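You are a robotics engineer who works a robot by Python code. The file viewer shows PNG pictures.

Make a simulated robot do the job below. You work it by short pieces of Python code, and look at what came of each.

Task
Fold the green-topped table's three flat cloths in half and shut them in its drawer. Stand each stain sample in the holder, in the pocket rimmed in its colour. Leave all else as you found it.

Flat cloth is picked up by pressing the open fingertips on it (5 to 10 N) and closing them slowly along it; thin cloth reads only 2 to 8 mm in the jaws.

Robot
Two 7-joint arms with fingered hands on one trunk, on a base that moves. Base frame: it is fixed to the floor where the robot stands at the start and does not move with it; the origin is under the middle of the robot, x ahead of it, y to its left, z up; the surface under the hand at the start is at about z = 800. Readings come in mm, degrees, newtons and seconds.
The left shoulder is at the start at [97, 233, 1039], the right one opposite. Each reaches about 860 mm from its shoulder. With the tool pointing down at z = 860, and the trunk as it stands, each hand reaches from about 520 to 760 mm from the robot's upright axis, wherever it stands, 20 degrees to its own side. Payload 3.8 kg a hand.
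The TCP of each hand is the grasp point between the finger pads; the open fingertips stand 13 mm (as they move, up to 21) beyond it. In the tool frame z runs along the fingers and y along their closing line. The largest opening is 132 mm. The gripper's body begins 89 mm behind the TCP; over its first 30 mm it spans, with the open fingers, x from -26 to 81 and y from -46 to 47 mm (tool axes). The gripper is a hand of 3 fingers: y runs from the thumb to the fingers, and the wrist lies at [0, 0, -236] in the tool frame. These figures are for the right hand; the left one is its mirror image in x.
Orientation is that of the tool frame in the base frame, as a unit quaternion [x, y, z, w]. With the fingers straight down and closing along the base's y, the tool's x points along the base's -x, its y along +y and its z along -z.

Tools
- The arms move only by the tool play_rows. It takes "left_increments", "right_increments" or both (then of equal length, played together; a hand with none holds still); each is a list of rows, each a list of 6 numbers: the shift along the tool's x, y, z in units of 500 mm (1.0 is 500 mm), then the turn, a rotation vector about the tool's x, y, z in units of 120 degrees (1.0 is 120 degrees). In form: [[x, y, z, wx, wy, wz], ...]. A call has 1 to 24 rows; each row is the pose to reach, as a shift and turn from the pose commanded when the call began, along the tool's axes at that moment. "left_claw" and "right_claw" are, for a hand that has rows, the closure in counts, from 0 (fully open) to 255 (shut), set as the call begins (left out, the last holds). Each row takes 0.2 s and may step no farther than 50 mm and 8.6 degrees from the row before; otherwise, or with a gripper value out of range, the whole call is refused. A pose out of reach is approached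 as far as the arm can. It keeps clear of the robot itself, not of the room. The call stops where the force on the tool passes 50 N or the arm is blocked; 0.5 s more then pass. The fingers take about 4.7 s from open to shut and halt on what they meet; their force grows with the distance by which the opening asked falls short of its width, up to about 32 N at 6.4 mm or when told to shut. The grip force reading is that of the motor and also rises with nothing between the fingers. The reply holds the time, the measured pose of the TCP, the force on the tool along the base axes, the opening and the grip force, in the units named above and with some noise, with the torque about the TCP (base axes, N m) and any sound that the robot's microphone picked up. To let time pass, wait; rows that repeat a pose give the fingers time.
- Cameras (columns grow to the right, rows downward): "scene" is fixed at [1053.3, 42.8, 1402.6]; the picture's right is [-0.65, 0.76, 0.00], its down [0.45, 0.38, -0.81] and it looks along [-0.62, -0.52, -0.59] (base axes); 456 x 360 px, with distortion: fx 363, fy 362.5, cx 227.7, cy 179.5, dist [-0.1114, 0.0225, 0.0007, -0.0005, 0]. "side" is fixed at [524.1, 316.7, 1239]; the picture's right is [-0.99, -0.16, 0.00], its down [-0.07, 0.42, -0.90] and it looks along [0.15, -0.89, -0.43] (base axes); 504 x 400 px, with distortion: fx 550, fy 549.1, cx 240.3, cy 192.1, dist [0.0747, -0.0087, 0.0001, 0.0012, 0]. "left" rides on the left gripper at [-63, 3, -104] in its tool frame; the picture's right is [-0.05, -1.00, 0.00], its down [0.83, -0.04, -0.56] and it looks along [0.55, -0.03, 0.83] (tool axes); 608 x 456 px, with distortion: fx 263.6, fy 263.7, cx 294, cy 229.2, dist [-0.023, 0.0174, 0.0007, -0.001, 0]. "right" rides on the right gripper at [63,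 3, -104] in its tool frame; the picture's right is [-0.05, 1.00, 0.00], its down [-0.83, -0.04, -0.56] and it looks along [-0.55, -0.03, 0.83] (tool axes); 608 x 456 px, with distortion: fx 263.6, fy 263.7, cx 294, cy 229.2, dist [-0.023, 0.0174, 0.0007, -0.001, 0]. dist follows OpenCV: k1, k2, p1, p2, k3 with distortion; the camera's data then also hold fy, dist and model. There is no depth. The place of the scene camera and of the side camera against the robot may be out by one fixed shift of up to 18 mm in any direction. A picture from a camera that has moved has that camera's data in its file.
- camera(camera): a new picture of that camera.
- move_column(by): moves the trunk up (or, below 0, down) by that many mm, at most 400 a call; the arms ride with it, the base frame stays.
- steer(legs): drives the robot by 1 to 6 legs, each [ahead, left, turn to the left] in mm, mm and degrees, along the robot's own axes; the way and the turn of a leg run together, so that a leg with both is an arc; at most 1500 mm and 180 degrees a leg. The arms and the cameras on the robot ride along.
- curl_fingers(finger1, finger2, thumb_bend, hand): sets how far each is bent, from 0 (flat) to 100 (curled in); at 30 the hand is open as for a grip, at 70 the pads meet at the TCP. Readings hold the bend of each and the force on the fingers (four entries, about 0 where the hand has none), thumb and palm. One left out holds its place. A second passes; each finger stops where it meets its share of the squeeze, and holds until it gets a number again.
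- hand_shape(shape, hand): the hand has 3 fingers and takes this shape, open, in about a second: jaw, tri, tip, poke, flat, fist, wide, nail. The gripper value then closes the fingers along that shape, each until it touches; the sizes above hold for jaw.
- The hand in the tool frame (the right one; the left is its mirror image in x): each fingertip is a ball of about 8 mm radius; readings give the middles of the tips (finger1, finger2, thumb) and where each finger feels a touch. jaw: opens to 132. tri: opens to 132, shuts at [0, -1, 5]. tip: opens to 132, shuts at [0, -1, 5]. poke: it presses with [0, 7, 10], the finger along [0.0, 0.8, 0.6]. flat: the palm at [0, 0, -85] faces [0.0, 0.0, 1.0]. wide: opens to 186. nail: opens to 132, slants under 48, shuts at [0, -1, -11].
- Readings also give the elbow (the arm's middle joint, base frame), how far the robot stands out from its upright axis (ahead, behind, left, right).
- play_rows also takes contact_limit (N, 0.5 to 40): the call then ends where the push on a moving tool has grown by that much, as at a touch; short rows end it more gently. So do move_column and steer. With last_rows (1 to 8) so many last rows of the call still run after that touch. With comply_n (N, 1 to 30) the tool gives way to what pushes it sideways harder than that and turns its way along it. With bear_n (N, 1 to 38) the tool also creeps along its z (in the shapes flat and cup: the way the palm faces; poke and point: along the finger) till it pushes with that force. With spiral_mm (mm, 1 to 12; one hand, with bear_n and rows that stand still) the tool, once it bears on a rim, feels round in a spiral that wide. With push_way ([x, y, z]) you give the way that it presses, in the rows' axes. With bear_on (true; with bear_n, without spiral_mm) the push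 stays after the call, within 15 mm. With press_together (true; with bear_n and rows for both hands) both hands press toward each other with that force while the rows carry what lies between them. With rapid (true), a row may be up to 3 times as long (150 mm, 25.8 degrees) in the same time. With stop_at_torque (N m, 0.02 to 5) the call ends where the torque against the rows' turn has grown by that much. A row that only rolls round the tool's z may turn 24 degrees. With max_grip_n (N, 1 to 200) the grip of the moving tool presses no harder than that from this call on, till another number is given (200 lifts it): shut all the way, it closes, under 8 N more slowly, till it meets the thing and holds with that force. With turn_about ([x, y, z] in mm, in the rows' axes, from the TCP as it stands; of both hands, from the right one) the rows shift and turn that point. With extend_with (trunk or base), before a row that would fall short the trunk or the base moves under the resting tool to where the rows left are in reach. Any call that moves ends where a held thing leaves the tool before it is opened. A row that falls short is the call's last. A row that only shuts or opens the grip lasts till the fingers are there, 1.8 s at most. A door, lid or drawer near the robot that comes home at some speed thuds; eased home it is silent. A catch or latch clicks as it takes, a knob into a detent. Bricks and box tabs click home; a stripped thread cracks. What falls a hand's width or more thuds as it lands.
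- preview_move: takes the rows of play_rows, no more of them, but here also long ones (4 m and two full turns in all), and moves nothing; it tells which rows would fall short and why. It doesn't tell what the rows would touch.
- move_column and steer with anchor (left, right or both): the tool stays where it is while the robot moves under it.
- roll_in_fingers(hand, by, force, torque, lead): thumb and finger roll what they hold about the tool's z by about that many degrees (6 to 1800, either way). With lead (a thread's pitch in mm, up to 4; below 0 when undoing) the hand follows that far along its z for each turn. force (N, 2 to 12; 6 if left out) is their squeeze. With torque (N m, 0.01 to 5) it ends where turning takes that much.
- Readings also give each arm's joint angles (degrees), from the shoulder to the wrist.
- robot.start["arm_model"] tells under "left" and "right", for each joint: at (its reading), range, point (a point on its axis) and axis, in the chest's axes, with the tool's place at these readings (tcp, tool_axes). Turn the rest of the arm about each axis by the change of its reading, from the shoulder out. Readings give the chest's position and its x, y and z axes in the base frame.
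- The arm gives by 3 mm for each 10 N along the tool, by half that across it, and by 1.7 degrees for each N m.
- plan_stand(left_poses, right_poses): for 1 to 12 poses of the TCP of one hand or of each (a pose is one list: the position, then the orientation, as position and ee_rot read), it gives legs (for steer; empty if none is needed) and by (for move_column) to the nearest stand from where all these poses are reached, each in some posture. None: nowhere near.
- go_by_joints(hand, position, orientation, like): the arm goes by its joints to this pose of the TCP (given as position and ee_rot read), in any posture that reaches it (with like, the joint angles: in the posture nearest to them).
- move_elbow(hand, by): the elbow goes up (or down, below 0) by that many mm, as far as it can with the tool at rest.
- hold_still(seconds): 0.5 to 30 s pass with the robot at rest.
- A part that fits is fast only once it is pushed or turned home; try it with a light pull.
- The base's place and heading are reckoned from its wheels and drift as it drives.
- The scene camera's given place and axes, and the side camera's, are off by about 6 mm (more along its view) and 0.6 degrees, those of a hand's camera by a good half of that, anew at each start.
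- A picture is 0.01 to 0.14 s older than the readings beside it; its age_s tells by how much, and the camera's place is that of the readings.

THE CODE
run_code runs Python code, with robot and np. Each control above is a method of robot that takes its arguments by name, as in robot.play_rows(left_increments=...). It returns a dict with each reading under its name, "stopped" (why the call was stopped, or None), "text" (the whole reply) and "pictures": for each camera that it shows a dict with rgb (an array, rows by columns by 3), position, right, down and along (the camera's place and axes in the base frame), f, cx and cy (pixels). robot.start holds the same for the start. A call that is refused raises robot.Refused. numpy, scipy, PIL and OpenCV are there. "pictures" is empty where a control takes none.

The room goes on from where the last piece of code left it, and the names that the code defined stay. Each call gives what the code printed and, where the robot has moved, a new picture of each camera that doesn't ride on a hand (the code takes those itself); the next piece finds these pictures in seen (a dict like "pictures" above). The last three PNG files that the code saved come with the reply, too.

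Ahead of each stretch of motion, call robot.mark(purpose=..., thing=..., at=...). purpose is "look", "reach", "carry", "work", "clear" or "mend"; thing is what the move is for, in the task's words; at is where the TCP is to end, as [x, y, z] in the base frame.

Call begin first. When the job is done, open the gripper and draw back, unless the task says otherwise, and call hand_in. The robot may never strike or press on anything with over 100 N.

Request:
begin()

```text
The code runs in /workdir/runs/start0.
time: 0.0
left_position: [430.9, -86.2, 1025.3]
left_ee_rot: [0.002, 1.0, 0.0, -0.004]
left_wrist_force: [0.0, 0.0, 0.0]
left_torque: [0.0, 0.0, 0.0]
left_width: 131.8
left_grasp_force: 0.2
left_shape: jaw
left_bend: [30.0, 30.0, 30.0]
left_finger forces: [0.1, 0.0, 0.1, 0.1, 0.1, 0.1]
left_fingertips: [[-12.4, 74.1, 4.3], [12.1, 74.4, 4.9], [0.7, -74.9, 4.1]]
left_joint angles: [136.1, 25.9, -55.5, 79.9, -76.5, 113.3, -0.5]
left_elbow: [402.1, 184.0, 1138.2]
right_position: [363.1, -397.0, 998.0]
right_ee_rot: [0.0, 1.0, 0.001, -0.003]
right_wrist_force: [0.0, 0.0, 0.0]
right_torque: [0.0, 0.0, 0.0]
right_width: 131.8
right_grasp_force: 0.0
right_shape: jaw
right_bend: [30.0, 30.0, 30.0]
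right_finger forces: [0.0, 0.0, 0.0, 0.0, 0.1, 0.0]
right_fingertips: [[12.3, 74.1, 5.0], [-11.3, 74.2, 4.7], [-0.1, -75.1, 4.2]]
right_joint angles: [21.9, 104.3, 43.4, 112.3, 116.1, -115.2, -49.7]
right_elbow: [145.0, -548.1, 1097.2]
trunk travel left (down, up): [-328.0, 154.0]
robot x, y, heading: [2.8, -2.5, 0.0]
stands out: [520.0, 280.0, 300.0, 620.0]
chest position: [50.6, 0.0, 1027.9]
chest axes: [[0.8596, 0.0, -0.511], [0.0, 1.0, 0.0], [0.511, 0.0, 0.8596]]
at 0 s; pictures: scene, side
```

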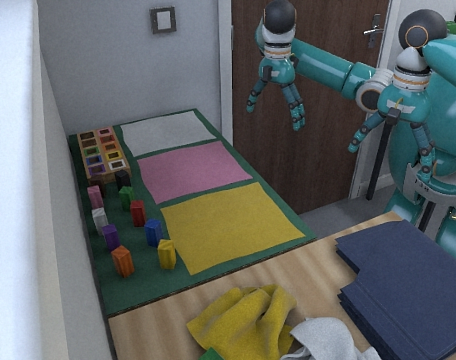

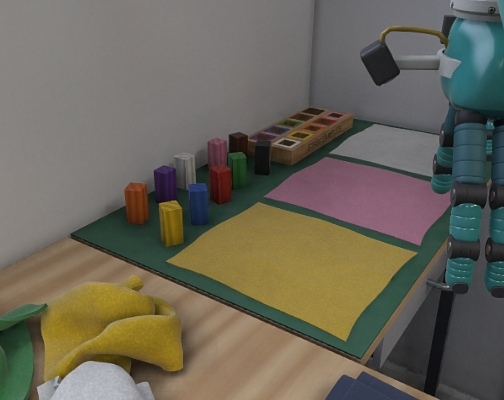

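```python
import numpy as np, cv2, json
from PIL import Image
print(robot.start.keys())
print(robot.start['arm_model'])
print(robot.start['text'])
P={}
for c in ['scene','side','left','right']:
    r=robot.camera(camera=c)
    p=r['pictures'][c]; P[c]=p
    print(c,{k:v for k,v in p.items() if k!='rgb'})
def save(img,name,s=1):
    im=Image.fromarray(np.asarray(img).astype(np.uint8))
    if s!=1: im=im.resize((int(im.width*s),int(im.height*s)),Image.BICUBIC)
    im.save(name)
save(P['scene']['rgb'],'scene.png',3)
save(P['side']['rgb'],'side.png',3)
save(np.hstack([P['left']['rgb'],P['right']['rgb']]),'hands.png',1.5)
import os; print(os.getcwd())
```

```text
dict_keys(['stopped', 'text', 'time', 'left_position', 'left_ee_rot', 'left_wrist_force', 'left_torque', 'left_width', 'left_grasp_force', 'left_shape', 'left_bend', 'left_finger forces', 'left_fingertips', 'left_joint angles', 'left_elbow', 'right_position', 'right_ee_rot', 'right_wrist_force', 'right_torque', 'right_width', 'right_grasp_force', 'right_shape', 'right_bend', 'right_finger forces', 'right_fingertips', 'right_joint angles', 'right_elbow', 'trunk travel left (down, up)', 'robot x, y, heading', 'stands out', 'chest position', 'chest axes', 'pictures', 'arm_model'])
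{'left': {'at': [136.09, 25.91, -55.52, 79.92, -76.52, 113.35, -0.46], 'range': [[-66.0, 170.0], [-23.0, 147.0], [-147.0, 147.0], [2.0, 144.0], [-164.0, 164.0], [-115.0, 115.0], [-172.0, 172.0]], 'point': [[20.0, 173.9, 0.0], [34.1, 232.5, 33.5], [100.4, 226.2, 103.7], [245.6, 184.1, 273.8], [248.6, 99.5, 326.5], [208.8, -86.3, 396.1], [236.6, -86.3, 348.6]], 'axis': [[0.0, -0.9553, -0.2955], [-0.7205, -0.2049, 0.6625], [-0.6855, 0.0657, -0.7251], [0.6534, -0.3839, -0.6524], [0.1963, 0.9183, -0.3437], [0.8633, 0.0043, 0.5047], [-0.5047, -0.0005, 0.8633]], 'slides': [False, False, False, False, False, False, False], 'tcp': [328.1, -86.2, 192.1], 'tool_axes': [[-0.8633, 0.0036, -0.5047], [0.0029, 1.0, 0.0022], [0.5047, 0.0005, -0.8633]]}, 'right': {'at': [21.91, 104.26, 43.39, 112.35, 116.11, -115.16, -49.68], 'range': [[-66.0, 170.0], [-23.0, 147.0], [-147.0, 147.0], [2.0, 144.0], [-164.0, 164.0], [-115.0, 115.0], [-172.0, 172.0]], 'point': [[20.0, -173.9, 0.0], [27.6, -242.5, 1.4], [29.5, -336.1, 25.6], [46.1, -547.7, 107.9], [87.5, -515.8, 192.8], [164.3, -397.4, 337.9], [192.2, -397.3, 290.4]], 'axis': [[0.0, -0.9553, 0.2955], [-0.9278, -0.1103, -0.3564], [0.0191, -0.9681, 0.2498], [-0.9081, 0.0877, 0.4094], [0.3796, 0.5851, 0.7166], [0.5583, -0.7625, 0.3269], [0.5064, 0.0011, -0.8623]], 'slides': [False, False, False, False, False, False, False], 'tcp': [284.0, -397.1, 134.1], 'tool_axes': [[-0.8623, 0.0001, -0.5064], [-0.0005, 1.0, 0.001], [0.5064, 0.0011, -0.8623]]}}
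time: 0.0
left_position: [430.9, -86.2, 1025.3]
left_ee_rot: [0.002, 1.0, 0.0, -0.004]
left_wrist_force: [0.0, 0.0, 0.0]
left_torque: [0.0, 0.0, 0.0]
left_width: 131.8
left_grasp_force: 0.2
left_shape: jaw
left_bend: [30.0, 30.0, 30.0]
left_finger forces: [0.1, 0.0, 0.1, 0.1, 0.1, 0.1]
left_fingertips: [[-12.4, 74.1, 4.3], [12.1, 74.4, 4.9], [0.7, -74.9, 4.1]]
left_joint angles: [136.1, 25.9, -55.5, 79.9, -76.5, 113.3, -0.5]
left_elbow: [402.1, 184.0, 1138.2]
right_position: [363.1, -397.0, 998.0]
right_ee_rot: [0.0, 1.0, 0.001, -0.003]
right_wrist_force: [0.0, 0.0, 0.0]
right_torque: [0.0, 0.0, 0.0]
right_width: 131.8
right_grasp_force: 0.0
right_shape: jaw
right_bend: [30.0, 30.0, 30.0]
right_finger forces: [0.0, 0.0, 0.0, 0.0, 0.1, 0.0]
right_fingertips: [[12.3, 74.1, 5.0], [-11.3, 74.2, 4.7], [-0.1, -75.1, 4.2]]
right_joint angles: [21.9, 104.3, 43.4, 112.3, 116.1, -115.2, -49.7]
right_elbow: [145.0, -548.1, 1097.2]
trunk travel left (down, up): [-328.0, 154.0]
robot x, y, heading: [2.8, -2.5, 0.0]
stands out: [520.0, 280.0, 300.0, 620.0]
chest position: [50.6, 0.0, 1027.9]
chest axes: [[0.8596, 0.0, -0.511], [0.0, 1.0, 0.0], [0.511, 0.0, 0.8596]]
scene {'position': array([1053.3,   42.8, 1402.6]), 'right': array([-0.6471,  0.7624,  0.    ]), 'down': array([ 0.4461,  0.3786, -0.811 ]), 'along': array([-0.6183, -0.5248, -0.5851]), 'f': 363.0, 'cx': 227.7, 'cy': 179.5, 'fy': 362.5, 'dist': array([-0.1114,  0.0225,  0.0007, -0.0005,  0.    ]), 'model': 'radial', 'age_s': 0.048}
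side {'position': array([ 524.1,  316.7, 1239. ]), 'right': array([-0.9867, -0.1627,  0.    ]), 'down': array([-0.0695,  0.4212, -0.9043]), 'along': array([ 0.1472, -0.8923, -0.4269]), 'f': 550.0, 'cx': 240.3, 'cy': 192.1, 'fy': 549.1, 'dist': array([ 0.0747, -0.0087,  0.0001,  0.0012,  0.    ]), 'model': 'radial', 'age_s': 0.056}
left {'position': array([ 493.8,  -83.5, 1128.2]), 'right': array([ 4.790e-02, -9.989e-01, -9.000e-04]), 'down': array([-0.8272, -0.0401,  0.5604]), 'along': array([-0.5597, -0.026 , -0.8282]), 'f': 263.6, 'cx': 294.0, 'cy': 229.2, 'fy': 263.7, 'dist': array([-0.023 ,  0.0174,  0.0007, -0.001 ,  0.    ]), 'model': 'radial', 'age_s': 0.033}
right {'position': array([ 298.8, -394.3, 1101.3]), 'right': array([0.0525, 0.9986, 0.0012]), 'down': array([ 0.8331, -0.0445,  0.5514]), 'along': array([ 0.5506, -0.028 , -0.8343]), 'f': 263.6, 'cx': 294.0, 'cy': 229.2, 'fy': 263.7, 'dist': array([-0.023 ,  0.0174,  0.0007, -0.001 ,  0.    ]), 'model': 'radial', 'age_s': 0.038}
/workdir/runs/start0
at 0 s; pictures: scene.png, side.png, hands.png
```

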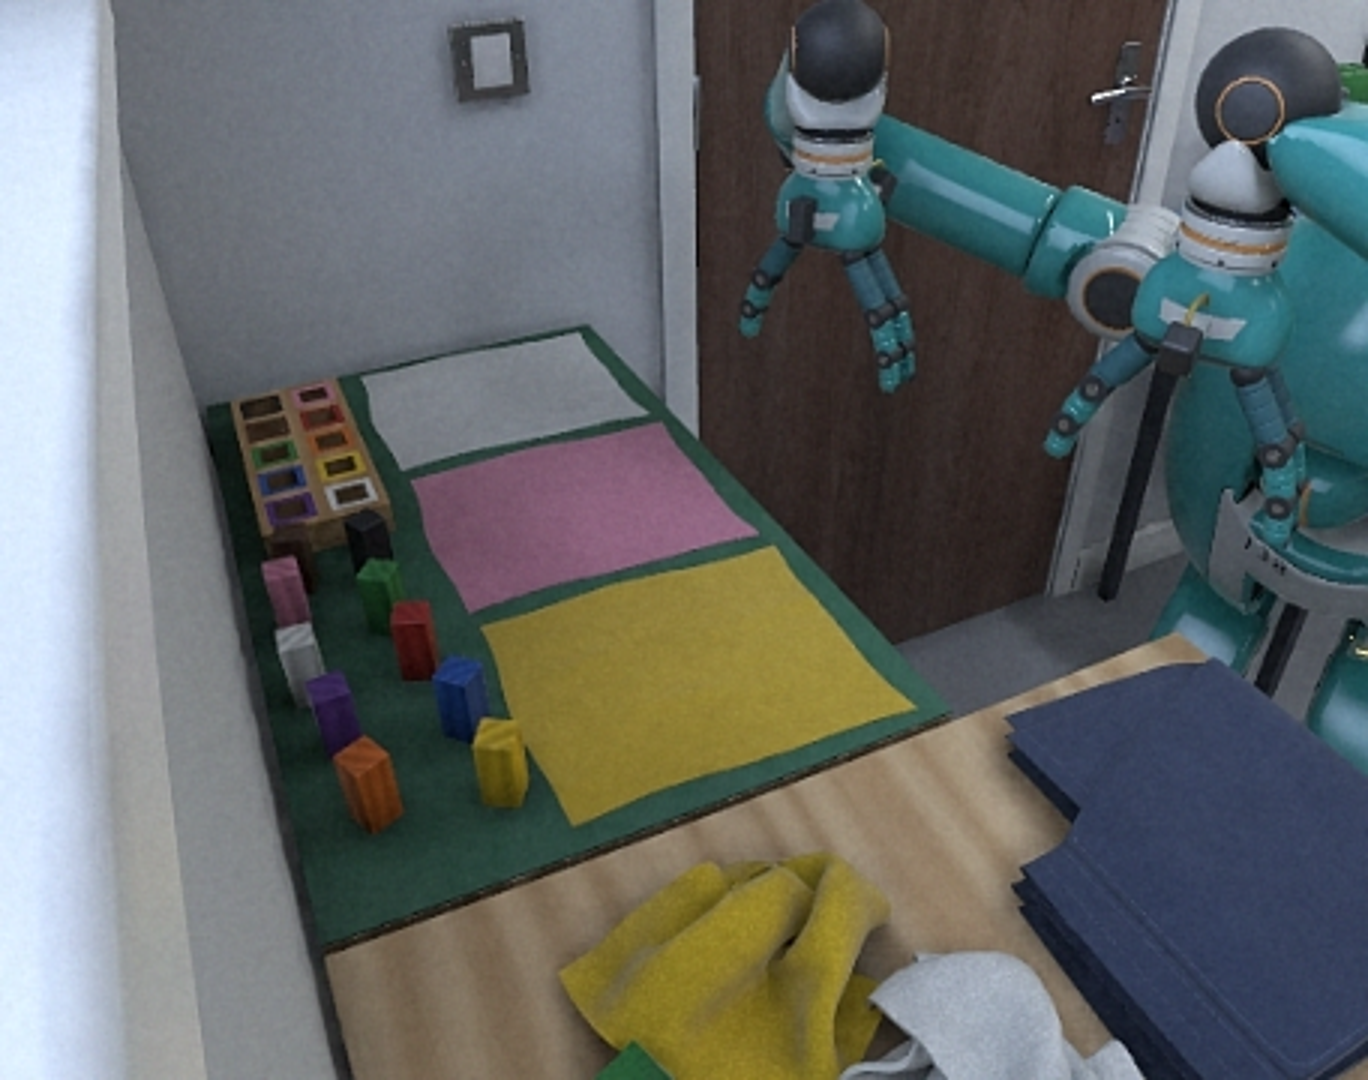

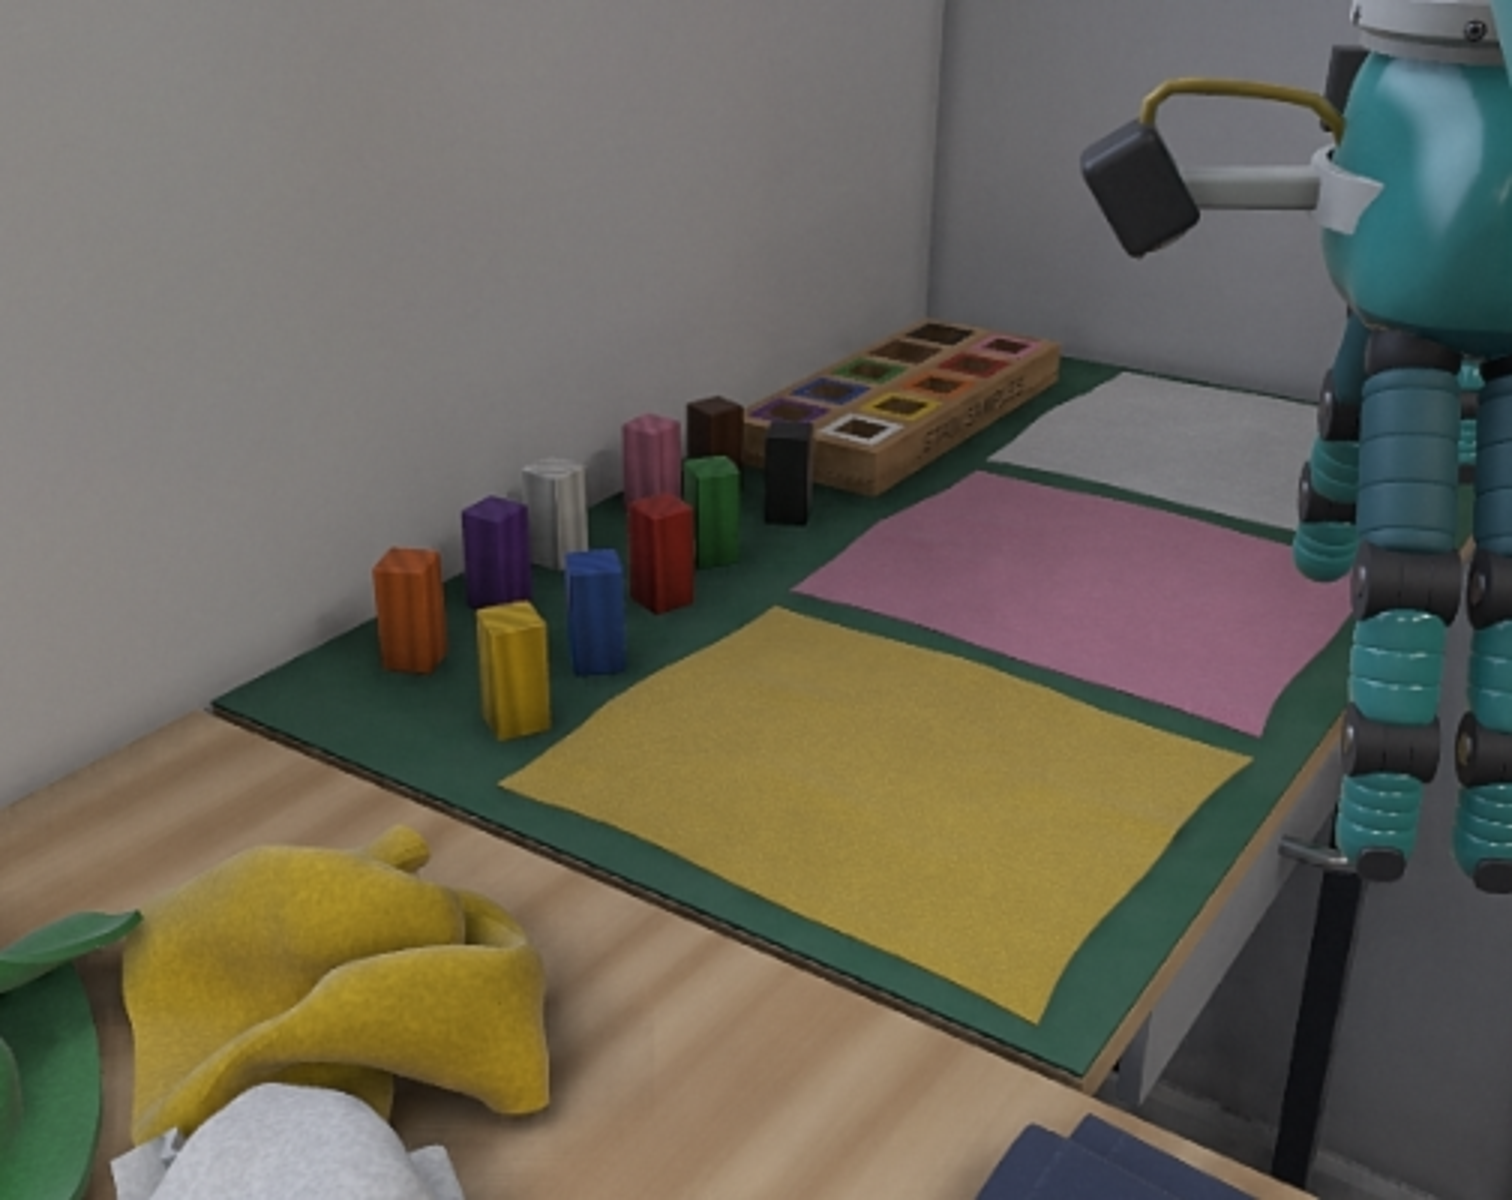

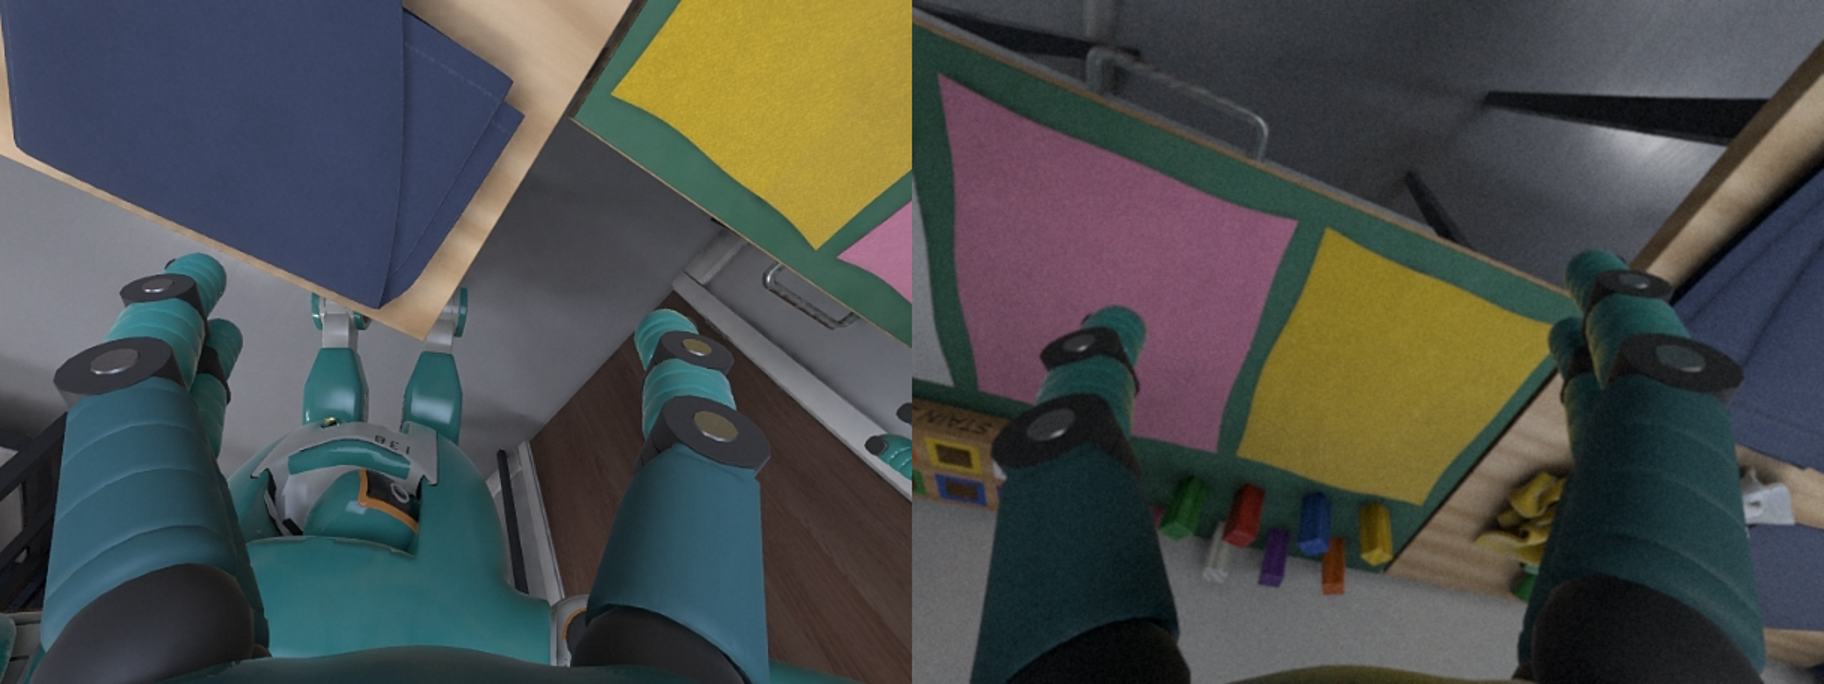

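```python
from scipy.spatial.transform import Rotation as Rot
from scipy.optimize import least_squares
np.set_printoptions(precision=1,suppress=True,linewidth=160)
def KD(p): return np.array([[p['f'],0,p['cx']],[0,p['fy'],p['cy']],[0,0,1.]]),np.array(p['dist'],float)
def RC(p): return np.array([p['right'],p['down'],p['along']],float)
def ray(p,uv):
    K,D=KD(p)
    x=cv2.undistortPointsIter(np.array(uv,float).reshape(-1,1,2),K,D,None,None,(cv2.TERM_CRITERIA_COUNT|cv2.TERM_CRITERIA_EPS,50,1e-9)).reshape(-1,2)
    d=np.c_[x,np.ones(len(x))]@RC(p)
    d/=np.linalg.norm(d,axis=1,keepdims=True)
    return d if np.ndim(uv)>1 else d[0]
def proj(p,X):
    X=np.array(X,float); Y=(X.reshape(-1,3)-p['position'])@RC(p).T
    K,D=KD(p)
    x=Y[:,0]/Y[:,2]; y=Y[:,1]/Y[:,2]; r2=x*x+y*y
    k=1+D[0]*r2+D[1]*r2**2+D[4]*r2**3
    xd=x*k+2*D[2]*x*y+D[3]*(r2+2*x*x); yd=y*k+D[2]*(r2+2*y*y)+2*D[3]*x*y
    uv=np.c_[K[0,0]*xd+K[0,2],K[1,1]*yd+K[1,2]]
    return uv if X.ndim>1 else uv[0]
def onz(p,uv,z):
    d=ray(p,uv); o=np.array(p['position'])
    t=(z-o[2])/d[...,2]
    return o+d*np.asarray(t)[...,None]
def tri(obs):
    A=np.zeros((3,3));b=np.zeros(3)
    for p,uv in obs:
        d=ray(p,uv);M=np.eye(3)-np.outer(d,d);A+=M;b+=M@p['position']
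    X=np.linalg.solve(A,b)
    return X,[round(float(np.linalg.norm(np.cross(X-p['position'],ray(p,uv)))),1) for p,uv in obs]
def u(x,y,s): return [(x+.5)/s-.5,(y+.5)/s-.5]
P0=dict(P)
pts={
'tFL':dict(scene=(949,712),side=(1083,1078),left=(571,117)),
'tBL':dict(scene=(325,950),side=(210,706),right=(1388-912,572)),
'y1':dict(scene=(915,708),side=(1037,1023),left=(611,95)),
'y2':dict(scene=(575,825),side=(498,783),right=(1425-912,505)),
'y3':dict(scene=(482,627),side=(777,606),right=(1237-912,455)),
'y4':dict(scene=(776,547),side=(1253,760),left=(818,249),right=(1325-912,228)),
'p1':dict(scene=(758,534),side=(1260,737),left=(838,259),right=(1298-912,220)),
'p2':dict(scene=(471,612),side=(791,590),right=(1217-912,453)),
'p3':dict(scene=(411,481),side=(978,471),right=(979-912,391)),
'p4':dict(scene=(662,423),right=(938-912,73)),
'g2':dict(scene=(403,470),side=(986,459),right=(955-912,386)),
'g3':dict(scene=(362,377),side=(1122,372)),
}
S={'scene':3,'side':3,'left':1.5,'right':1.5}
for k,v in pts.items():
    obs=[(P[c],u(*uv,S[c])) for c,uv in v.items()]
    print(k,*tri(obs), '| 2fixed', tri(obs[:2])[0])
    for c,uv in v.items(): print('    ',c,onz(P[c],u(*uv,S[c]),800))
for k,uv in dict(tFR=(588,325),tBR=(207,407),g1=(649,412),g4=(580,333)).items(): print(k,onz(P['scene'],u(*uv,3),800))
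```

```text
tFL [ 472.5 -179.7  809.7] [6.8, 3.7, 5.2] | 2fixed [ 467.8 -185.6  805.1]
     scene [ 458.4 -190.6  800. ]
     side [ 469.3 -186.4  800. ]
     left [ 475.4 -178.5  800. ]
tBL [ 904.  -376.4  807.8] [1.2, 5.6, 6.5] | 2fixed [ 905.1 -373.9  814.4]
     scene [ 901.9 -383.4  800. ]
     side [ 918.  -398.2  800. ]
     right [ 906.  -373.9  800. ]
y1 [ 488.2 -202.2  813.2] [5.4, 2.7, 3.8] | 2fixed [ 485.1 -206.6  810.2]
     scene [ 471.6 -213.6  800. ]
     side [ 486.  -214.5  800. ]
     left [ 490.2 -203.7  800. ]
y2 [ 734.4 -328.3  811.1] [2.5, 4.9, 3.8] | 2fixed [ 736.3 -322.8  818. ]
     scene [ 725.6 -335.1  800. ]
     side [ 745.5 -348.7  800. ]
     right [ 744.2 -327.1  800. ]
y3 [ 631.8 -538.8  810.1] [1.6, 3.4, 2.3] | 2fixed [ 633.3 -535.7  813.4]
     scene [ 625.7 -546.5  800. ]
     side [ 636.2 -566.3  800. ]
     right [ 639.8 -542.6  800. ]
y4 [ 384.9 -415.8  808.4] [3.6, 3.8, 7.2, 4.6] | 2fixed [ 381.1 -416.6  809.5]
     scene [ 369.9 -424.2  800. ]
     side [ 378.1 -432.3  800. ]
     left [ 387.5 -415.6  800. ]
     right [ 390.1 -420.4  800. ]
p1 [ 378.5 -437.6  809. ] [3.9, 3.4, 6.6, 2.1] | 2fixed [ 374.3 -442.5  808.3]
     scene [ 364.1 -449.8  800. ]
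     side [ 371.8 -456.1  800. ]
     left [ 379.4 -438.2  800. ]
     right [ 382.9 -440.3  800. ]
p2 [ 626.  -559.2  811.5] [1.2, 3.2, 2.3] | 2fixed [ 627.6 -556.1  814.7]
     scene [ 618.6 -569.1  800. ]
     side [ 630.7 -589.8  800. ]
     right [ 635.4 -564.3  800. ]
p3 [ 525.4 -766.9  811.5] [3.4, 5.0, 1.9] | 2fixed [ 524.7 -770.   810.9]
     scene [ 519.8 -778.9  800. ]
     side [ 522.8 -808.1  800. ]
     right [ 533.4 -778.4  800. ]
p4 [ 281.9 -642.2  813.6] [1.2, 1.2] | 2fixed [ 281.9 -642.2  813.6]
     scene [ 263.3 -660.   800. ]
     right [ 281.  -652.3  800. ]
g2 [ 519.4 -787.3  812.2] [2.6, 5.1, 3.7] | 2fixed [ 519.5 -789.4  813.2]
     scene [ 511.9 -802.6  800. ]
     side [ 517.7 -833.1  800. ]
     right [ 525.8 -797.7  800. ]
g3 [  416.3 -1003.7   811.1] [5.5, 5.5] | 2fixed [  416.3 -1003.7   811.1]
     scene [  411.9 -1013.3   800. ]
     side [  409.9 -1054.8   800. ]
tFR [ 130.9 -905.4  800. ]
tBR [  575.1 -1095.2   800. ]
g1 [ 253.9 -687.8  800. ]
g4 [ 155.2 -896.   800. ]
at 0 s; pictures: none, as the robot has not moved
```

```python
def snap(c,n=6):
    acc=None
    for i in range(n):
        p=robot.camera(camera=c)['pictures'][c]
        acc=p['rgb'].astype(np.float32) if acc is None else acc+p['rgb']
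    p=dict(p); p['rgb']=acc/n
    return p
import time
t=time.time()
P0={c:snap(c,10) for c in ['scene','side','left','right']}
print(time.time()-t)
def gam(img,g): return 255*(np.clip(img,0,255)/255.)**g
def crop(p,x0,y0,x1,y1,s,name=None,g=1,grid=None):
    img=gam(p['rgb'][y0:y1,x0:x1],g)
    im=cv2.resize(img.astype(np.float32),None,fx=s,fy=s,interpolation=cv2.INTER_CUBIC).clip(0,255).astype(np.uint8)
    if grid:
        for x in range((x0//grid+1)*grid,x1,grid):
            X=int((x-x0+.5)*s); cv2.line(im,(X,0),(X,8),(255,255,0),1); cv2.putText(im,str(x),(X-12,20),0,.4,(255,255,0),1)
        for y in range((y0//grid+1)*grid,y1,grid):
            Y=int((y-y0+.5)*s); cv2.line(im,(0,Y),(8,Y),(255,255,0),1); cv2.putText(im,str(y),(10,Y+4),0,.4,(255,255,0),1)
    if name: Image.fromarray(im).save(name)
    return im
crop(P0['right'],0,0,608,456,2.5,'a.png',.6)
crop(P0['left'],360,0,608,456,3,'b.png',.7)
crop(P0['side'],340,200,504,400,6,'c.png',.7)
print(robot.preview_move(right_increments=[[0,0,0.1,0,0,0]]))
```

```text
17.135770559310913
{'stopped': None, 'text': 'every row is in reach\nright fingertips at the last pose, as now bent (base frame): [[351.0, -323.0, 943.0], [375.0, -323.0, 943.0], [363.0, -472.0, 944.0]]', 'every row is in reach': '', 'right fingertips at the last pose, as now bent (base frame)': [[351.0, -323.0, 943.0], [375.0, -323.0, 943.0], [363.0, -472.0, 944.0]], 'pictures': {}}
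at 0 s; pictures: scene, side, a.png, b.png, c.png
```

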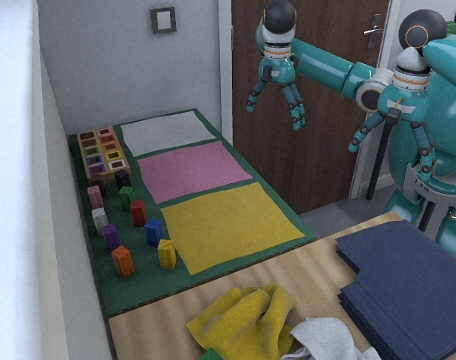

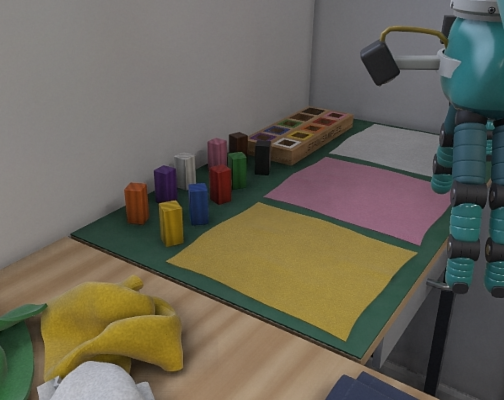

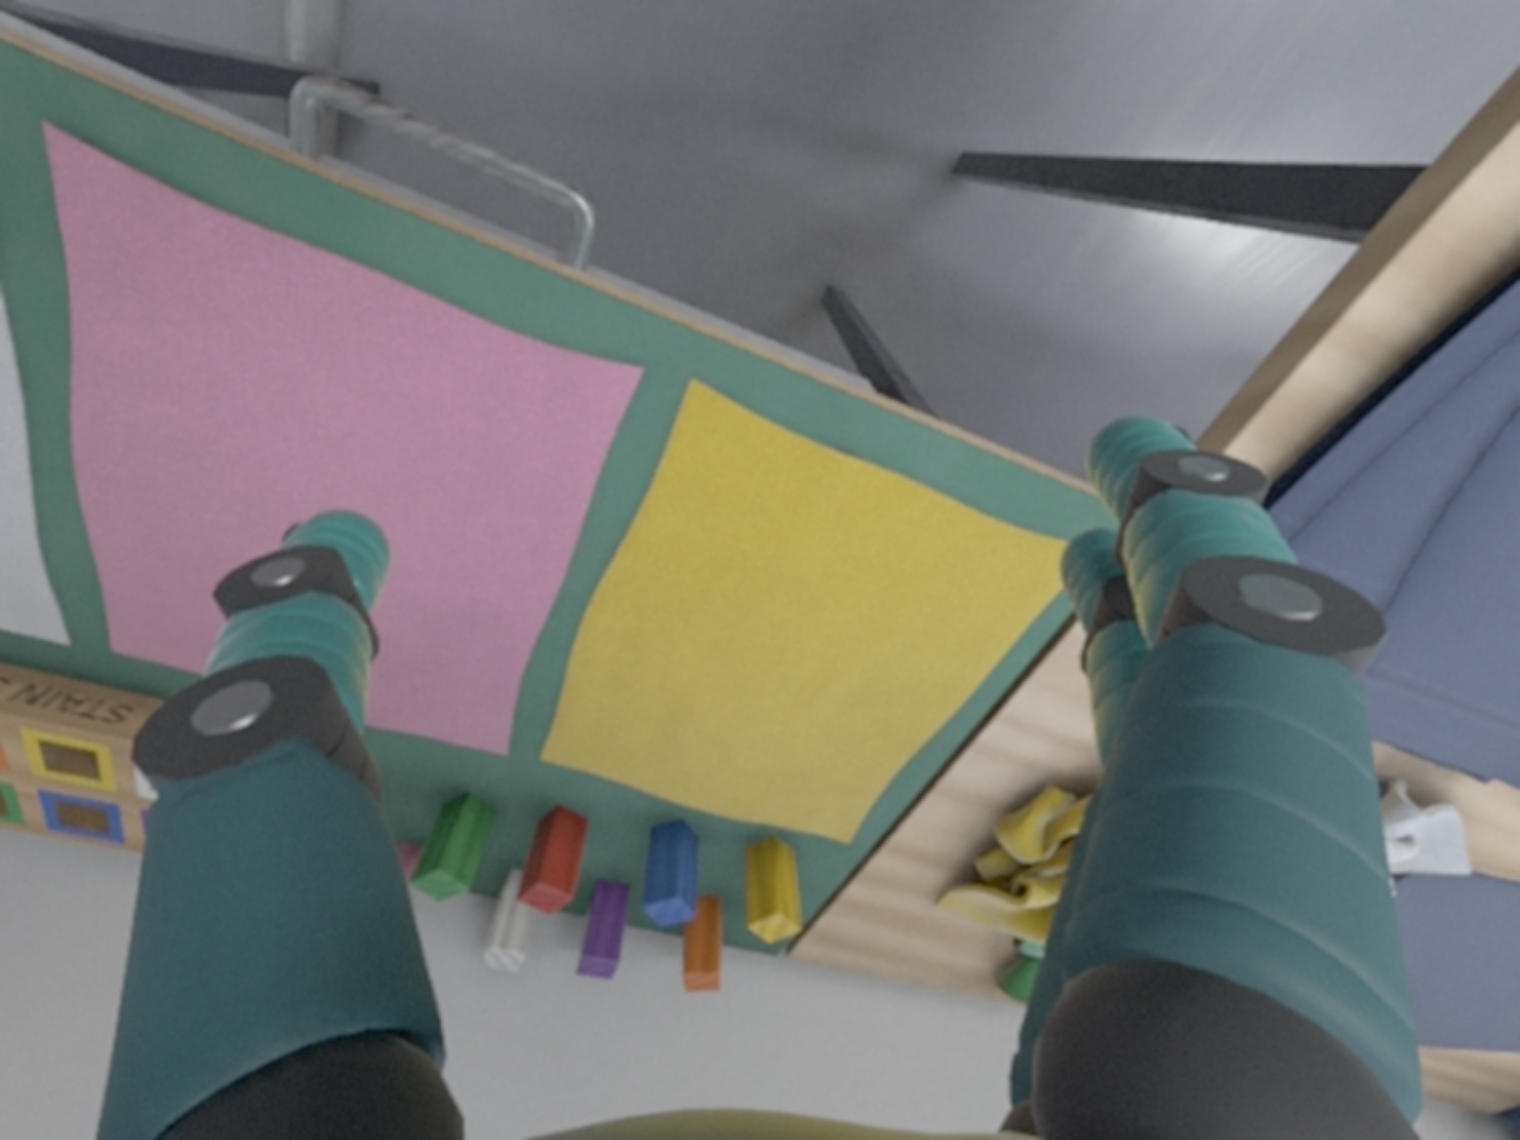

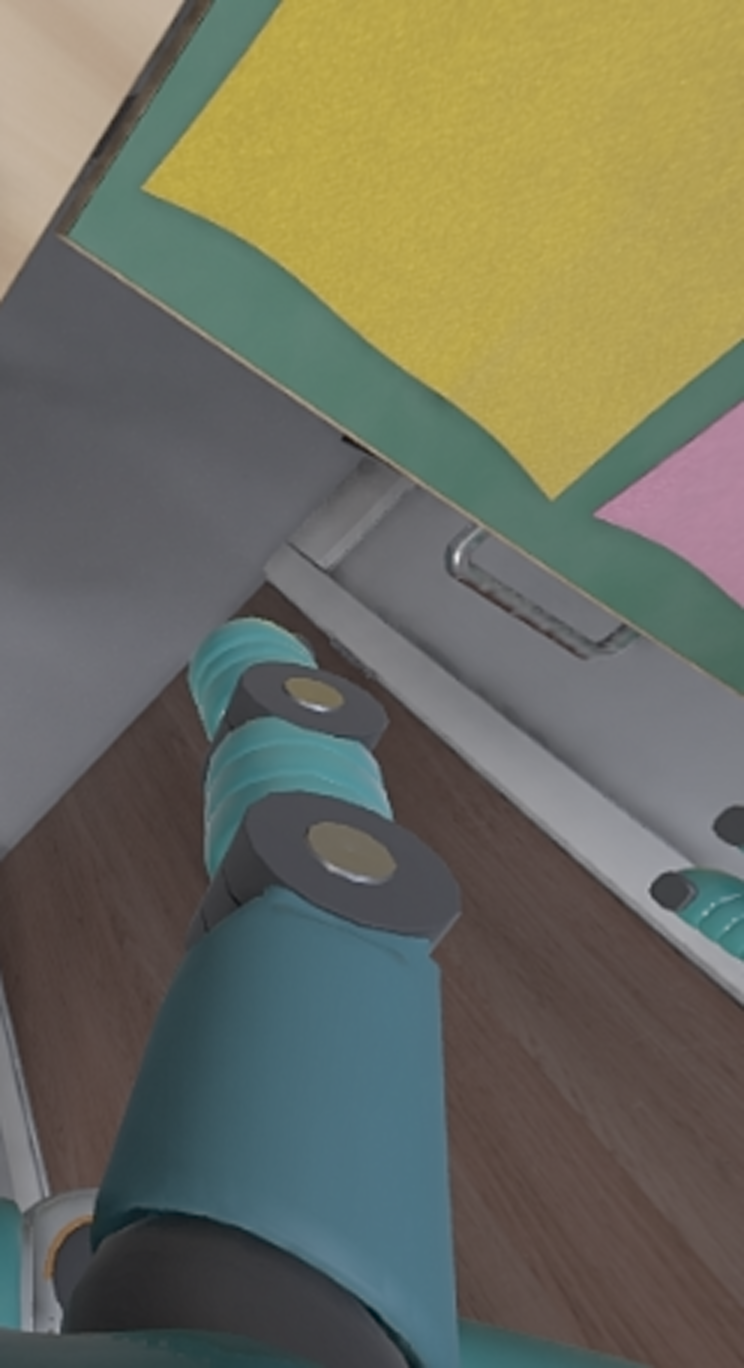

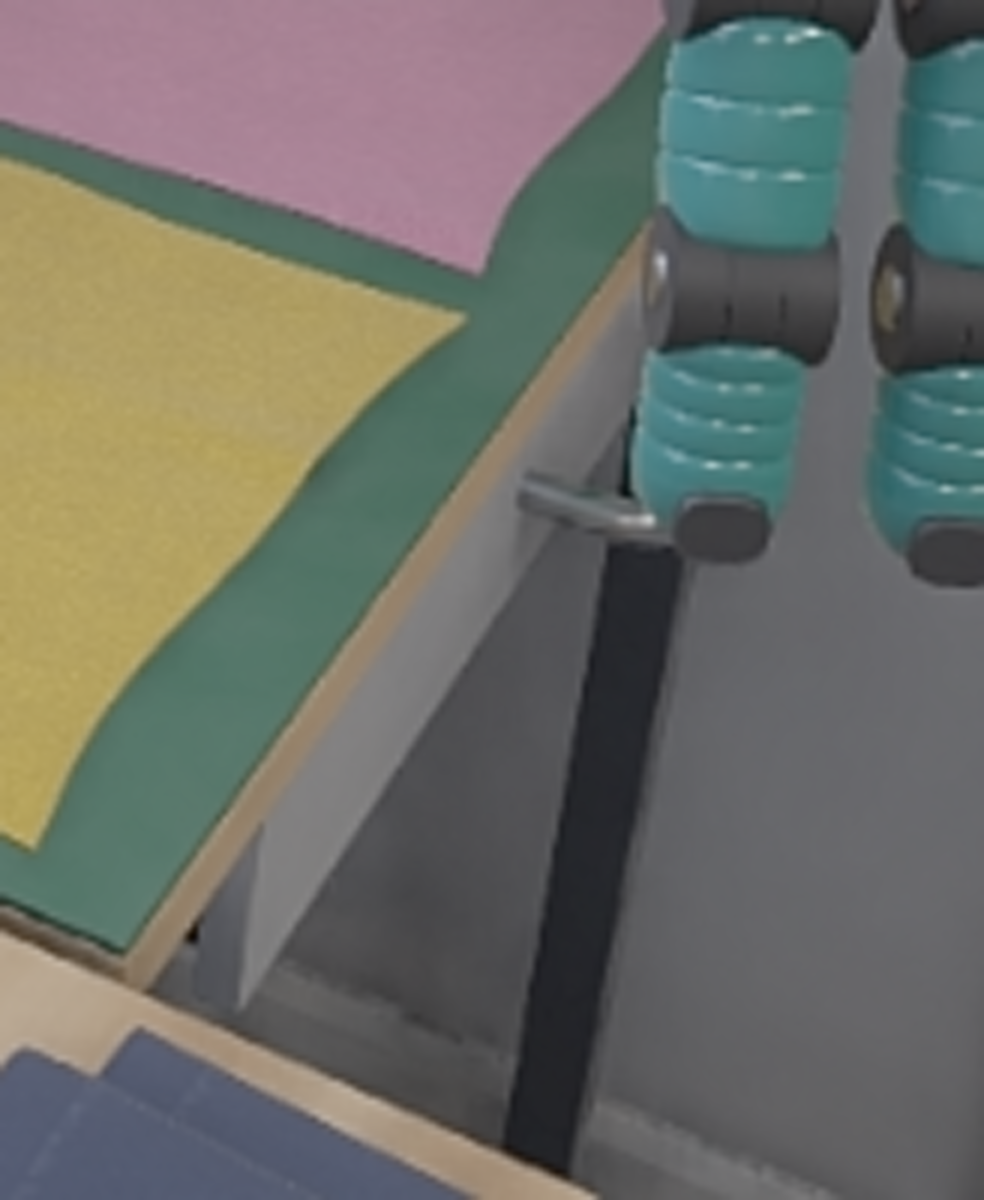

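```python
def uc(x,y,s,x0=0,y0=0): return [(x+.5)/s-.5+x0,(y+.5)/s-.5+y0]
ob={}
def add(k,c,uv): ob.setdefault(k,{})[c]=np.array(uv)
for k,v in pts.items():
    for c,uv in v.items():
        if c in('scene','side'): add(k,c,u(*uv,3))
for k,uv in dict(p4=(43,121),p1=(643,367),y4=(693,378),p3=(109,651),p2=(508,755),y3=(541,759),y2=(851,843),g2=(70,645),tBL=(779,954)).items(): add(k,'right',uc(*uv,2.5))
for k,uv in dict(y1=(142,188),y4=(555,500),p1=(593,516),tFL=(73,237)).items(): add(k,'left',uc(*uv,3,360,0))
for k,uv in dict(y1=(35,848),y4=(468,318),p1=(483,276),tFL=(127,952)).items(): add(k,'side',uc(*uv,6,340,200))
def adj(p,dp,dr):
    q=dict(p); q['position']=np.array(p['position'])+dp
    M=Rot.from_rotvec(np.radians(dr)).as_matrix()
    for k in('right','down','along'): q[k]=M@np.array(p[k])
    return q
cams=['scene','side','left','right']; keys=list(ob)
X0=np.array([tri([(P0[c],uv) for c,uv in ob[k].items()])[0] for k in keys])
def unpack(x):
    sh=x[24:27]
    Q={c:adj(P0[c],x[6*i:6*i+3]+(sh if i<2 else 0),x[6*i+3:6*i+6]) for i,c in enumerate(cams)}
    return Q,x[27],x[28:].reshape(-1,2)
def res(x):
    Q,z,XY=unpack(x); r=[]
    for k,xy in zip(keys,XY):
        for c,uv in ob[k].items(): r+=list((proj(Q[c],[*xy,z-(1.5 if k[0]=='t' else 0)])-uv)/0.5)
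    for i,c in enumerate(cams):
        r+=list(x[6*i:6*i+3]/(4 if i<2 else 2.5)); r+=list(x[6*i+3:6*i+6]/(.4 if i<2 else .3))
    r+=list(x[24:27]/7)
    return np.array(r)
sol=least_squares(res,np.r_[np.zeros(27),810,X0[:,:2].ravel()])
Q0,z0,XY=unpack(sol.x); print(np.round(sol.x[:24].reshape(4,6),2),sol.x[24:28],np.sqrt(np.mean(sol.fun**2)))
W=dict(zip(keys,XY))
for k,uv in dict(tFR=(588,325),tBR=(207,407),g1=(649,412),g4=(580,333)).items(): W[k]=onz(Q0['scene'],u(*uv,3),z0)[:2]
print(W)
for a,b in [('tFL','tBL'),('tFR','tBR'),('tFR','tFL'),('tBR','tBL')]:
    d=W[b]-W[a]; print(a,b,np.linalg.norm(d),np.degrees(np.arctan2(d[1],d[0])))
```

```text
[[ 3.2  5.1  1.1 -0.2 -0.4 -0.6]
 [-1.  -6.7 -2.2  0.5  0.2  0.1]
 [ 0.6 -0.5  1.7 -0.2 -0.   0.1]
 [-1.5  1.1 -1.3  0.2 -0.4  0.1]] [  6.7  -4.9  -3.1 803.7] 0.7663722435299181
{'tFL': array([ 475.7, -183.4]), 'tBL': array([ 911. , -382.1]), 'y1': array([ 491.9, -204.8]), 'y2': array([ 741.6, -329.1]), 'y3': array([ 637.5, -538.9]), 'y4': array([ 388.3, -415.5]), 'p1': array([ 382. , -437.1]), 'p2': array([ 631.9, -560. ]), 'p3': array([ 529.3, -770. ]), 'p4': array([ 281.9, -644.6]), 'g2': array([ 524. , -789.9]), 'g3': array([ 421.9, -998.7]), 'tFR': array([ 148.1, -885.6]), 'tBR': array([  581.7, -1083.6]), 'g1': array([ 271.5, -672.2]), 'g4': array([ 171.9, -876.8])}
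tFL tBL 478.54156124610597 -24.53383839604596
tFR tBR 476.64625658103455 -24.543003113969572
tFR tFL 774.81440252051 64.98674268736958
tBR tBL 774.9088163816925 64.84665773721342
at 0 s; pictures: none, as the robot has not moved
```

```python
TH=np.radians(-24.7); T0=np.array([475.7,-183.4,0.])
RT=Rot.from_euler('z',TH).as_matrix()
def T2B(p): return np.array(p,float)@RT.T+T0
def B2T(p): return (np.array(p,float)-T0)@RT
for k,v in W.items(): print(k,B2T([*v,z0]))
def topview(p,z,u0,u1,v0,v1,s=1.5,g=.75,name=None,grid=50,lines=False):
    # picture: up = +u, left = +v
    us=np.arange(u1,u0,-1/s); vs=np.arange(v1,v0,-1/s)
    V,U=np.meshgrid(vs,us); X=T2B(np.c_[U.ravel(),V.ravel(),np.full(U.size,z)])
    uv=proj(p,X); dep=(X-p['position'])@np.array(p['along'])
    cs=dep/np.linalg.norm(X-p['position'],axis=1)
    uv[cs<0.45]=-10
    m=uv.reshape(*U.shape,2).astype(np.float32)
    im=cv2.remap(gam(p['rgb'],g).astype(np.float32),m[...,0],m[...,1],cv2.INTER_CUBIC).clip(0,255).astype(np.uint8)
    if grid:
        for a in range(int(np.ceil(u0/grid))*grid,int(u1),grid):
            y=int(round((u1-a)*s)); cv2.line(im,(0,y),(im.shape[1] if lines else 10,y),(0,255,255),1); cv2.putText(im,str(a),(12,y+4),0,.45,(0,255,255),1)
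        for b in range(int(np.ceil(v0/grid))*grid,int(v1),grid):
            x=int(round((v1-b)*s)); cv2.line(im,(x,0),(x,im.shape[0] if lines else 10),(0,255,255),1); cv2.putText(im,str(b),(x-16,24),0,.45,(0,255,255),1)
    if name: Image.fromarray(im).save(name)
    return im
topview(Q0['scene'],z0,-100,520,-850,60,name='a.png')
topview(Q0['right'],z0,-100,520,-850,60,name='b.png',g=.6)
# handle corners
for nm,a,b in [('hl',(588,203),(458,565)),('hr',(308,88),(592,652))]:
    X,e=tri([(Q0['right'],uc(*a,2.5)),(Q0['left'],uc(*b,3,360,0))]); print(nm,B2T(X),e)
X,e=tri([(Q0['right'],uc(578,266,2.5)),(Q0['side'],uc(527,490,6,340,200))]); print('root',B2T(X),e)
def onplaneT(p,uv,ax,val):
    o=B2T(p['position']); d=ray(p,uv)@RT; return o+d*(val-o[ax])/d[ax]
for uu in (-5,0,5): print('drawer corner',onplaneT(Q0['side'],uc(243,1010,6,340,200),0,uu),onplaneT(Q0['side'],uc(262,825,6,340,200),0,uu), onplaneT(Q0['side'],uc(527,490,6,340,200),0,uu))
print('drawer front left end by right cam',onplaneT(Q0['right'],uc(868,380,2.5),2,785))
print('table lower edge',onplaneT(Q0['side'],uc(250,835,6,340,200),0,0))
print('floor: leg',B2T(onz(Q0['right'],uc(955,165,2.5),0)),B2T(onz(Q0['right'],uc(826,290,2.5),0)),B2T(onz(Q0['right'],uc(378,88,2.5),0)))
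print('door foot',B2T(onz(Q0['left'],uc(265,580,3,360,0),0)),B2T(onz(Q0['left'],uc(0,860,3,360,0),0)),B2T(onz(Q0['scene'],u(893,643,3),0)),B2T(onz(Q0['scene'],u(1048,594,3),0)))
print('robot',B2T([2.8,-2.5,0]))
print('wood corner',B2T(onz(Q0['scene'],u(1173,633,3),800)),B2T(onz(Q0['left'],u(427,341,1.5),800)))
print('door handle',onplaneT(Q0['scene'],u(1095,98,3),1,-740),'switch',onplaneT(Q0['scene'],u(490,60,3),1,-790))
crop(P0['scene'],60,100,200,290,7,'c.png',.7)
```

```text
tFL [  0.   -0.  803.7]
tBL [478.6   1.4 803.7]
y1 [ 23.7 -12.6 803.7]
y2 [302.4 -21.3 803.7]
y3 [ 295.5 -255.3  803.7]
y4 [  17.6 -247.4  803.7]
p1 [  20.9 -269.6  803.7]
p2 [ 299.3 -276.9  803.7]
p3 [ 293.8 -510.5  803.7]
p4 [  16.6 -500.   803.7]
g2 [ 297.3 -530.8  803.7]
g3 [ 291.8 -763.2  803.7]
tFR [  -4.2 -774.8  803.7]
tBR [ 472.4 -773.5  803.7]
g1 [  18.7 -529.4  803.7]
g4 [  13.7 -756.9  803.7]
hl [ -21.3 -321.4  722.4] [0.0, 0.0]
hr [ -20.1 -456.3  714.2] [2.6, 2.6]
root [  11.9 -319.9  714. ] [1.0, 1.0]
drawer corner [ -5.  -61.6 742. ] [ -5.  -57.4 792.7] [  -5.  -236.1  769.5]
drawer corner [  0.  -79.2 725.6] [  0.  -74.9 778. ] [   0.  -259.5  754. ]
drawer corner [  5.  -96.8 709.2] [  5.  -92.3 763.3] [   5.  -282.9  738.6]
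drawer front left end by right cam [  -7.  -167.4  785. ]
table lower edge [  0.  -67.5 780.6]
floor: leg [-161.3   45.4    0. ] [ 59.  -52.4   0. ] [  52.5 -725.8    0. ]
door foot [-176.5 -813.3    0. ] [-888.3 -805.3    0. ] [-601.3 -808.     0. ] [-977.6 -791.8    0. ]
robot [-505.2  -33.3    0. ]
wood corner [-230.7    8.4  800. ] [-225.2    8.8  800. ]
door handle [-784.5 -740.  1023.2] switch [  87.8 -790.  1141.2]
at 0 s; pictures: a.png, b.png, c.png
```

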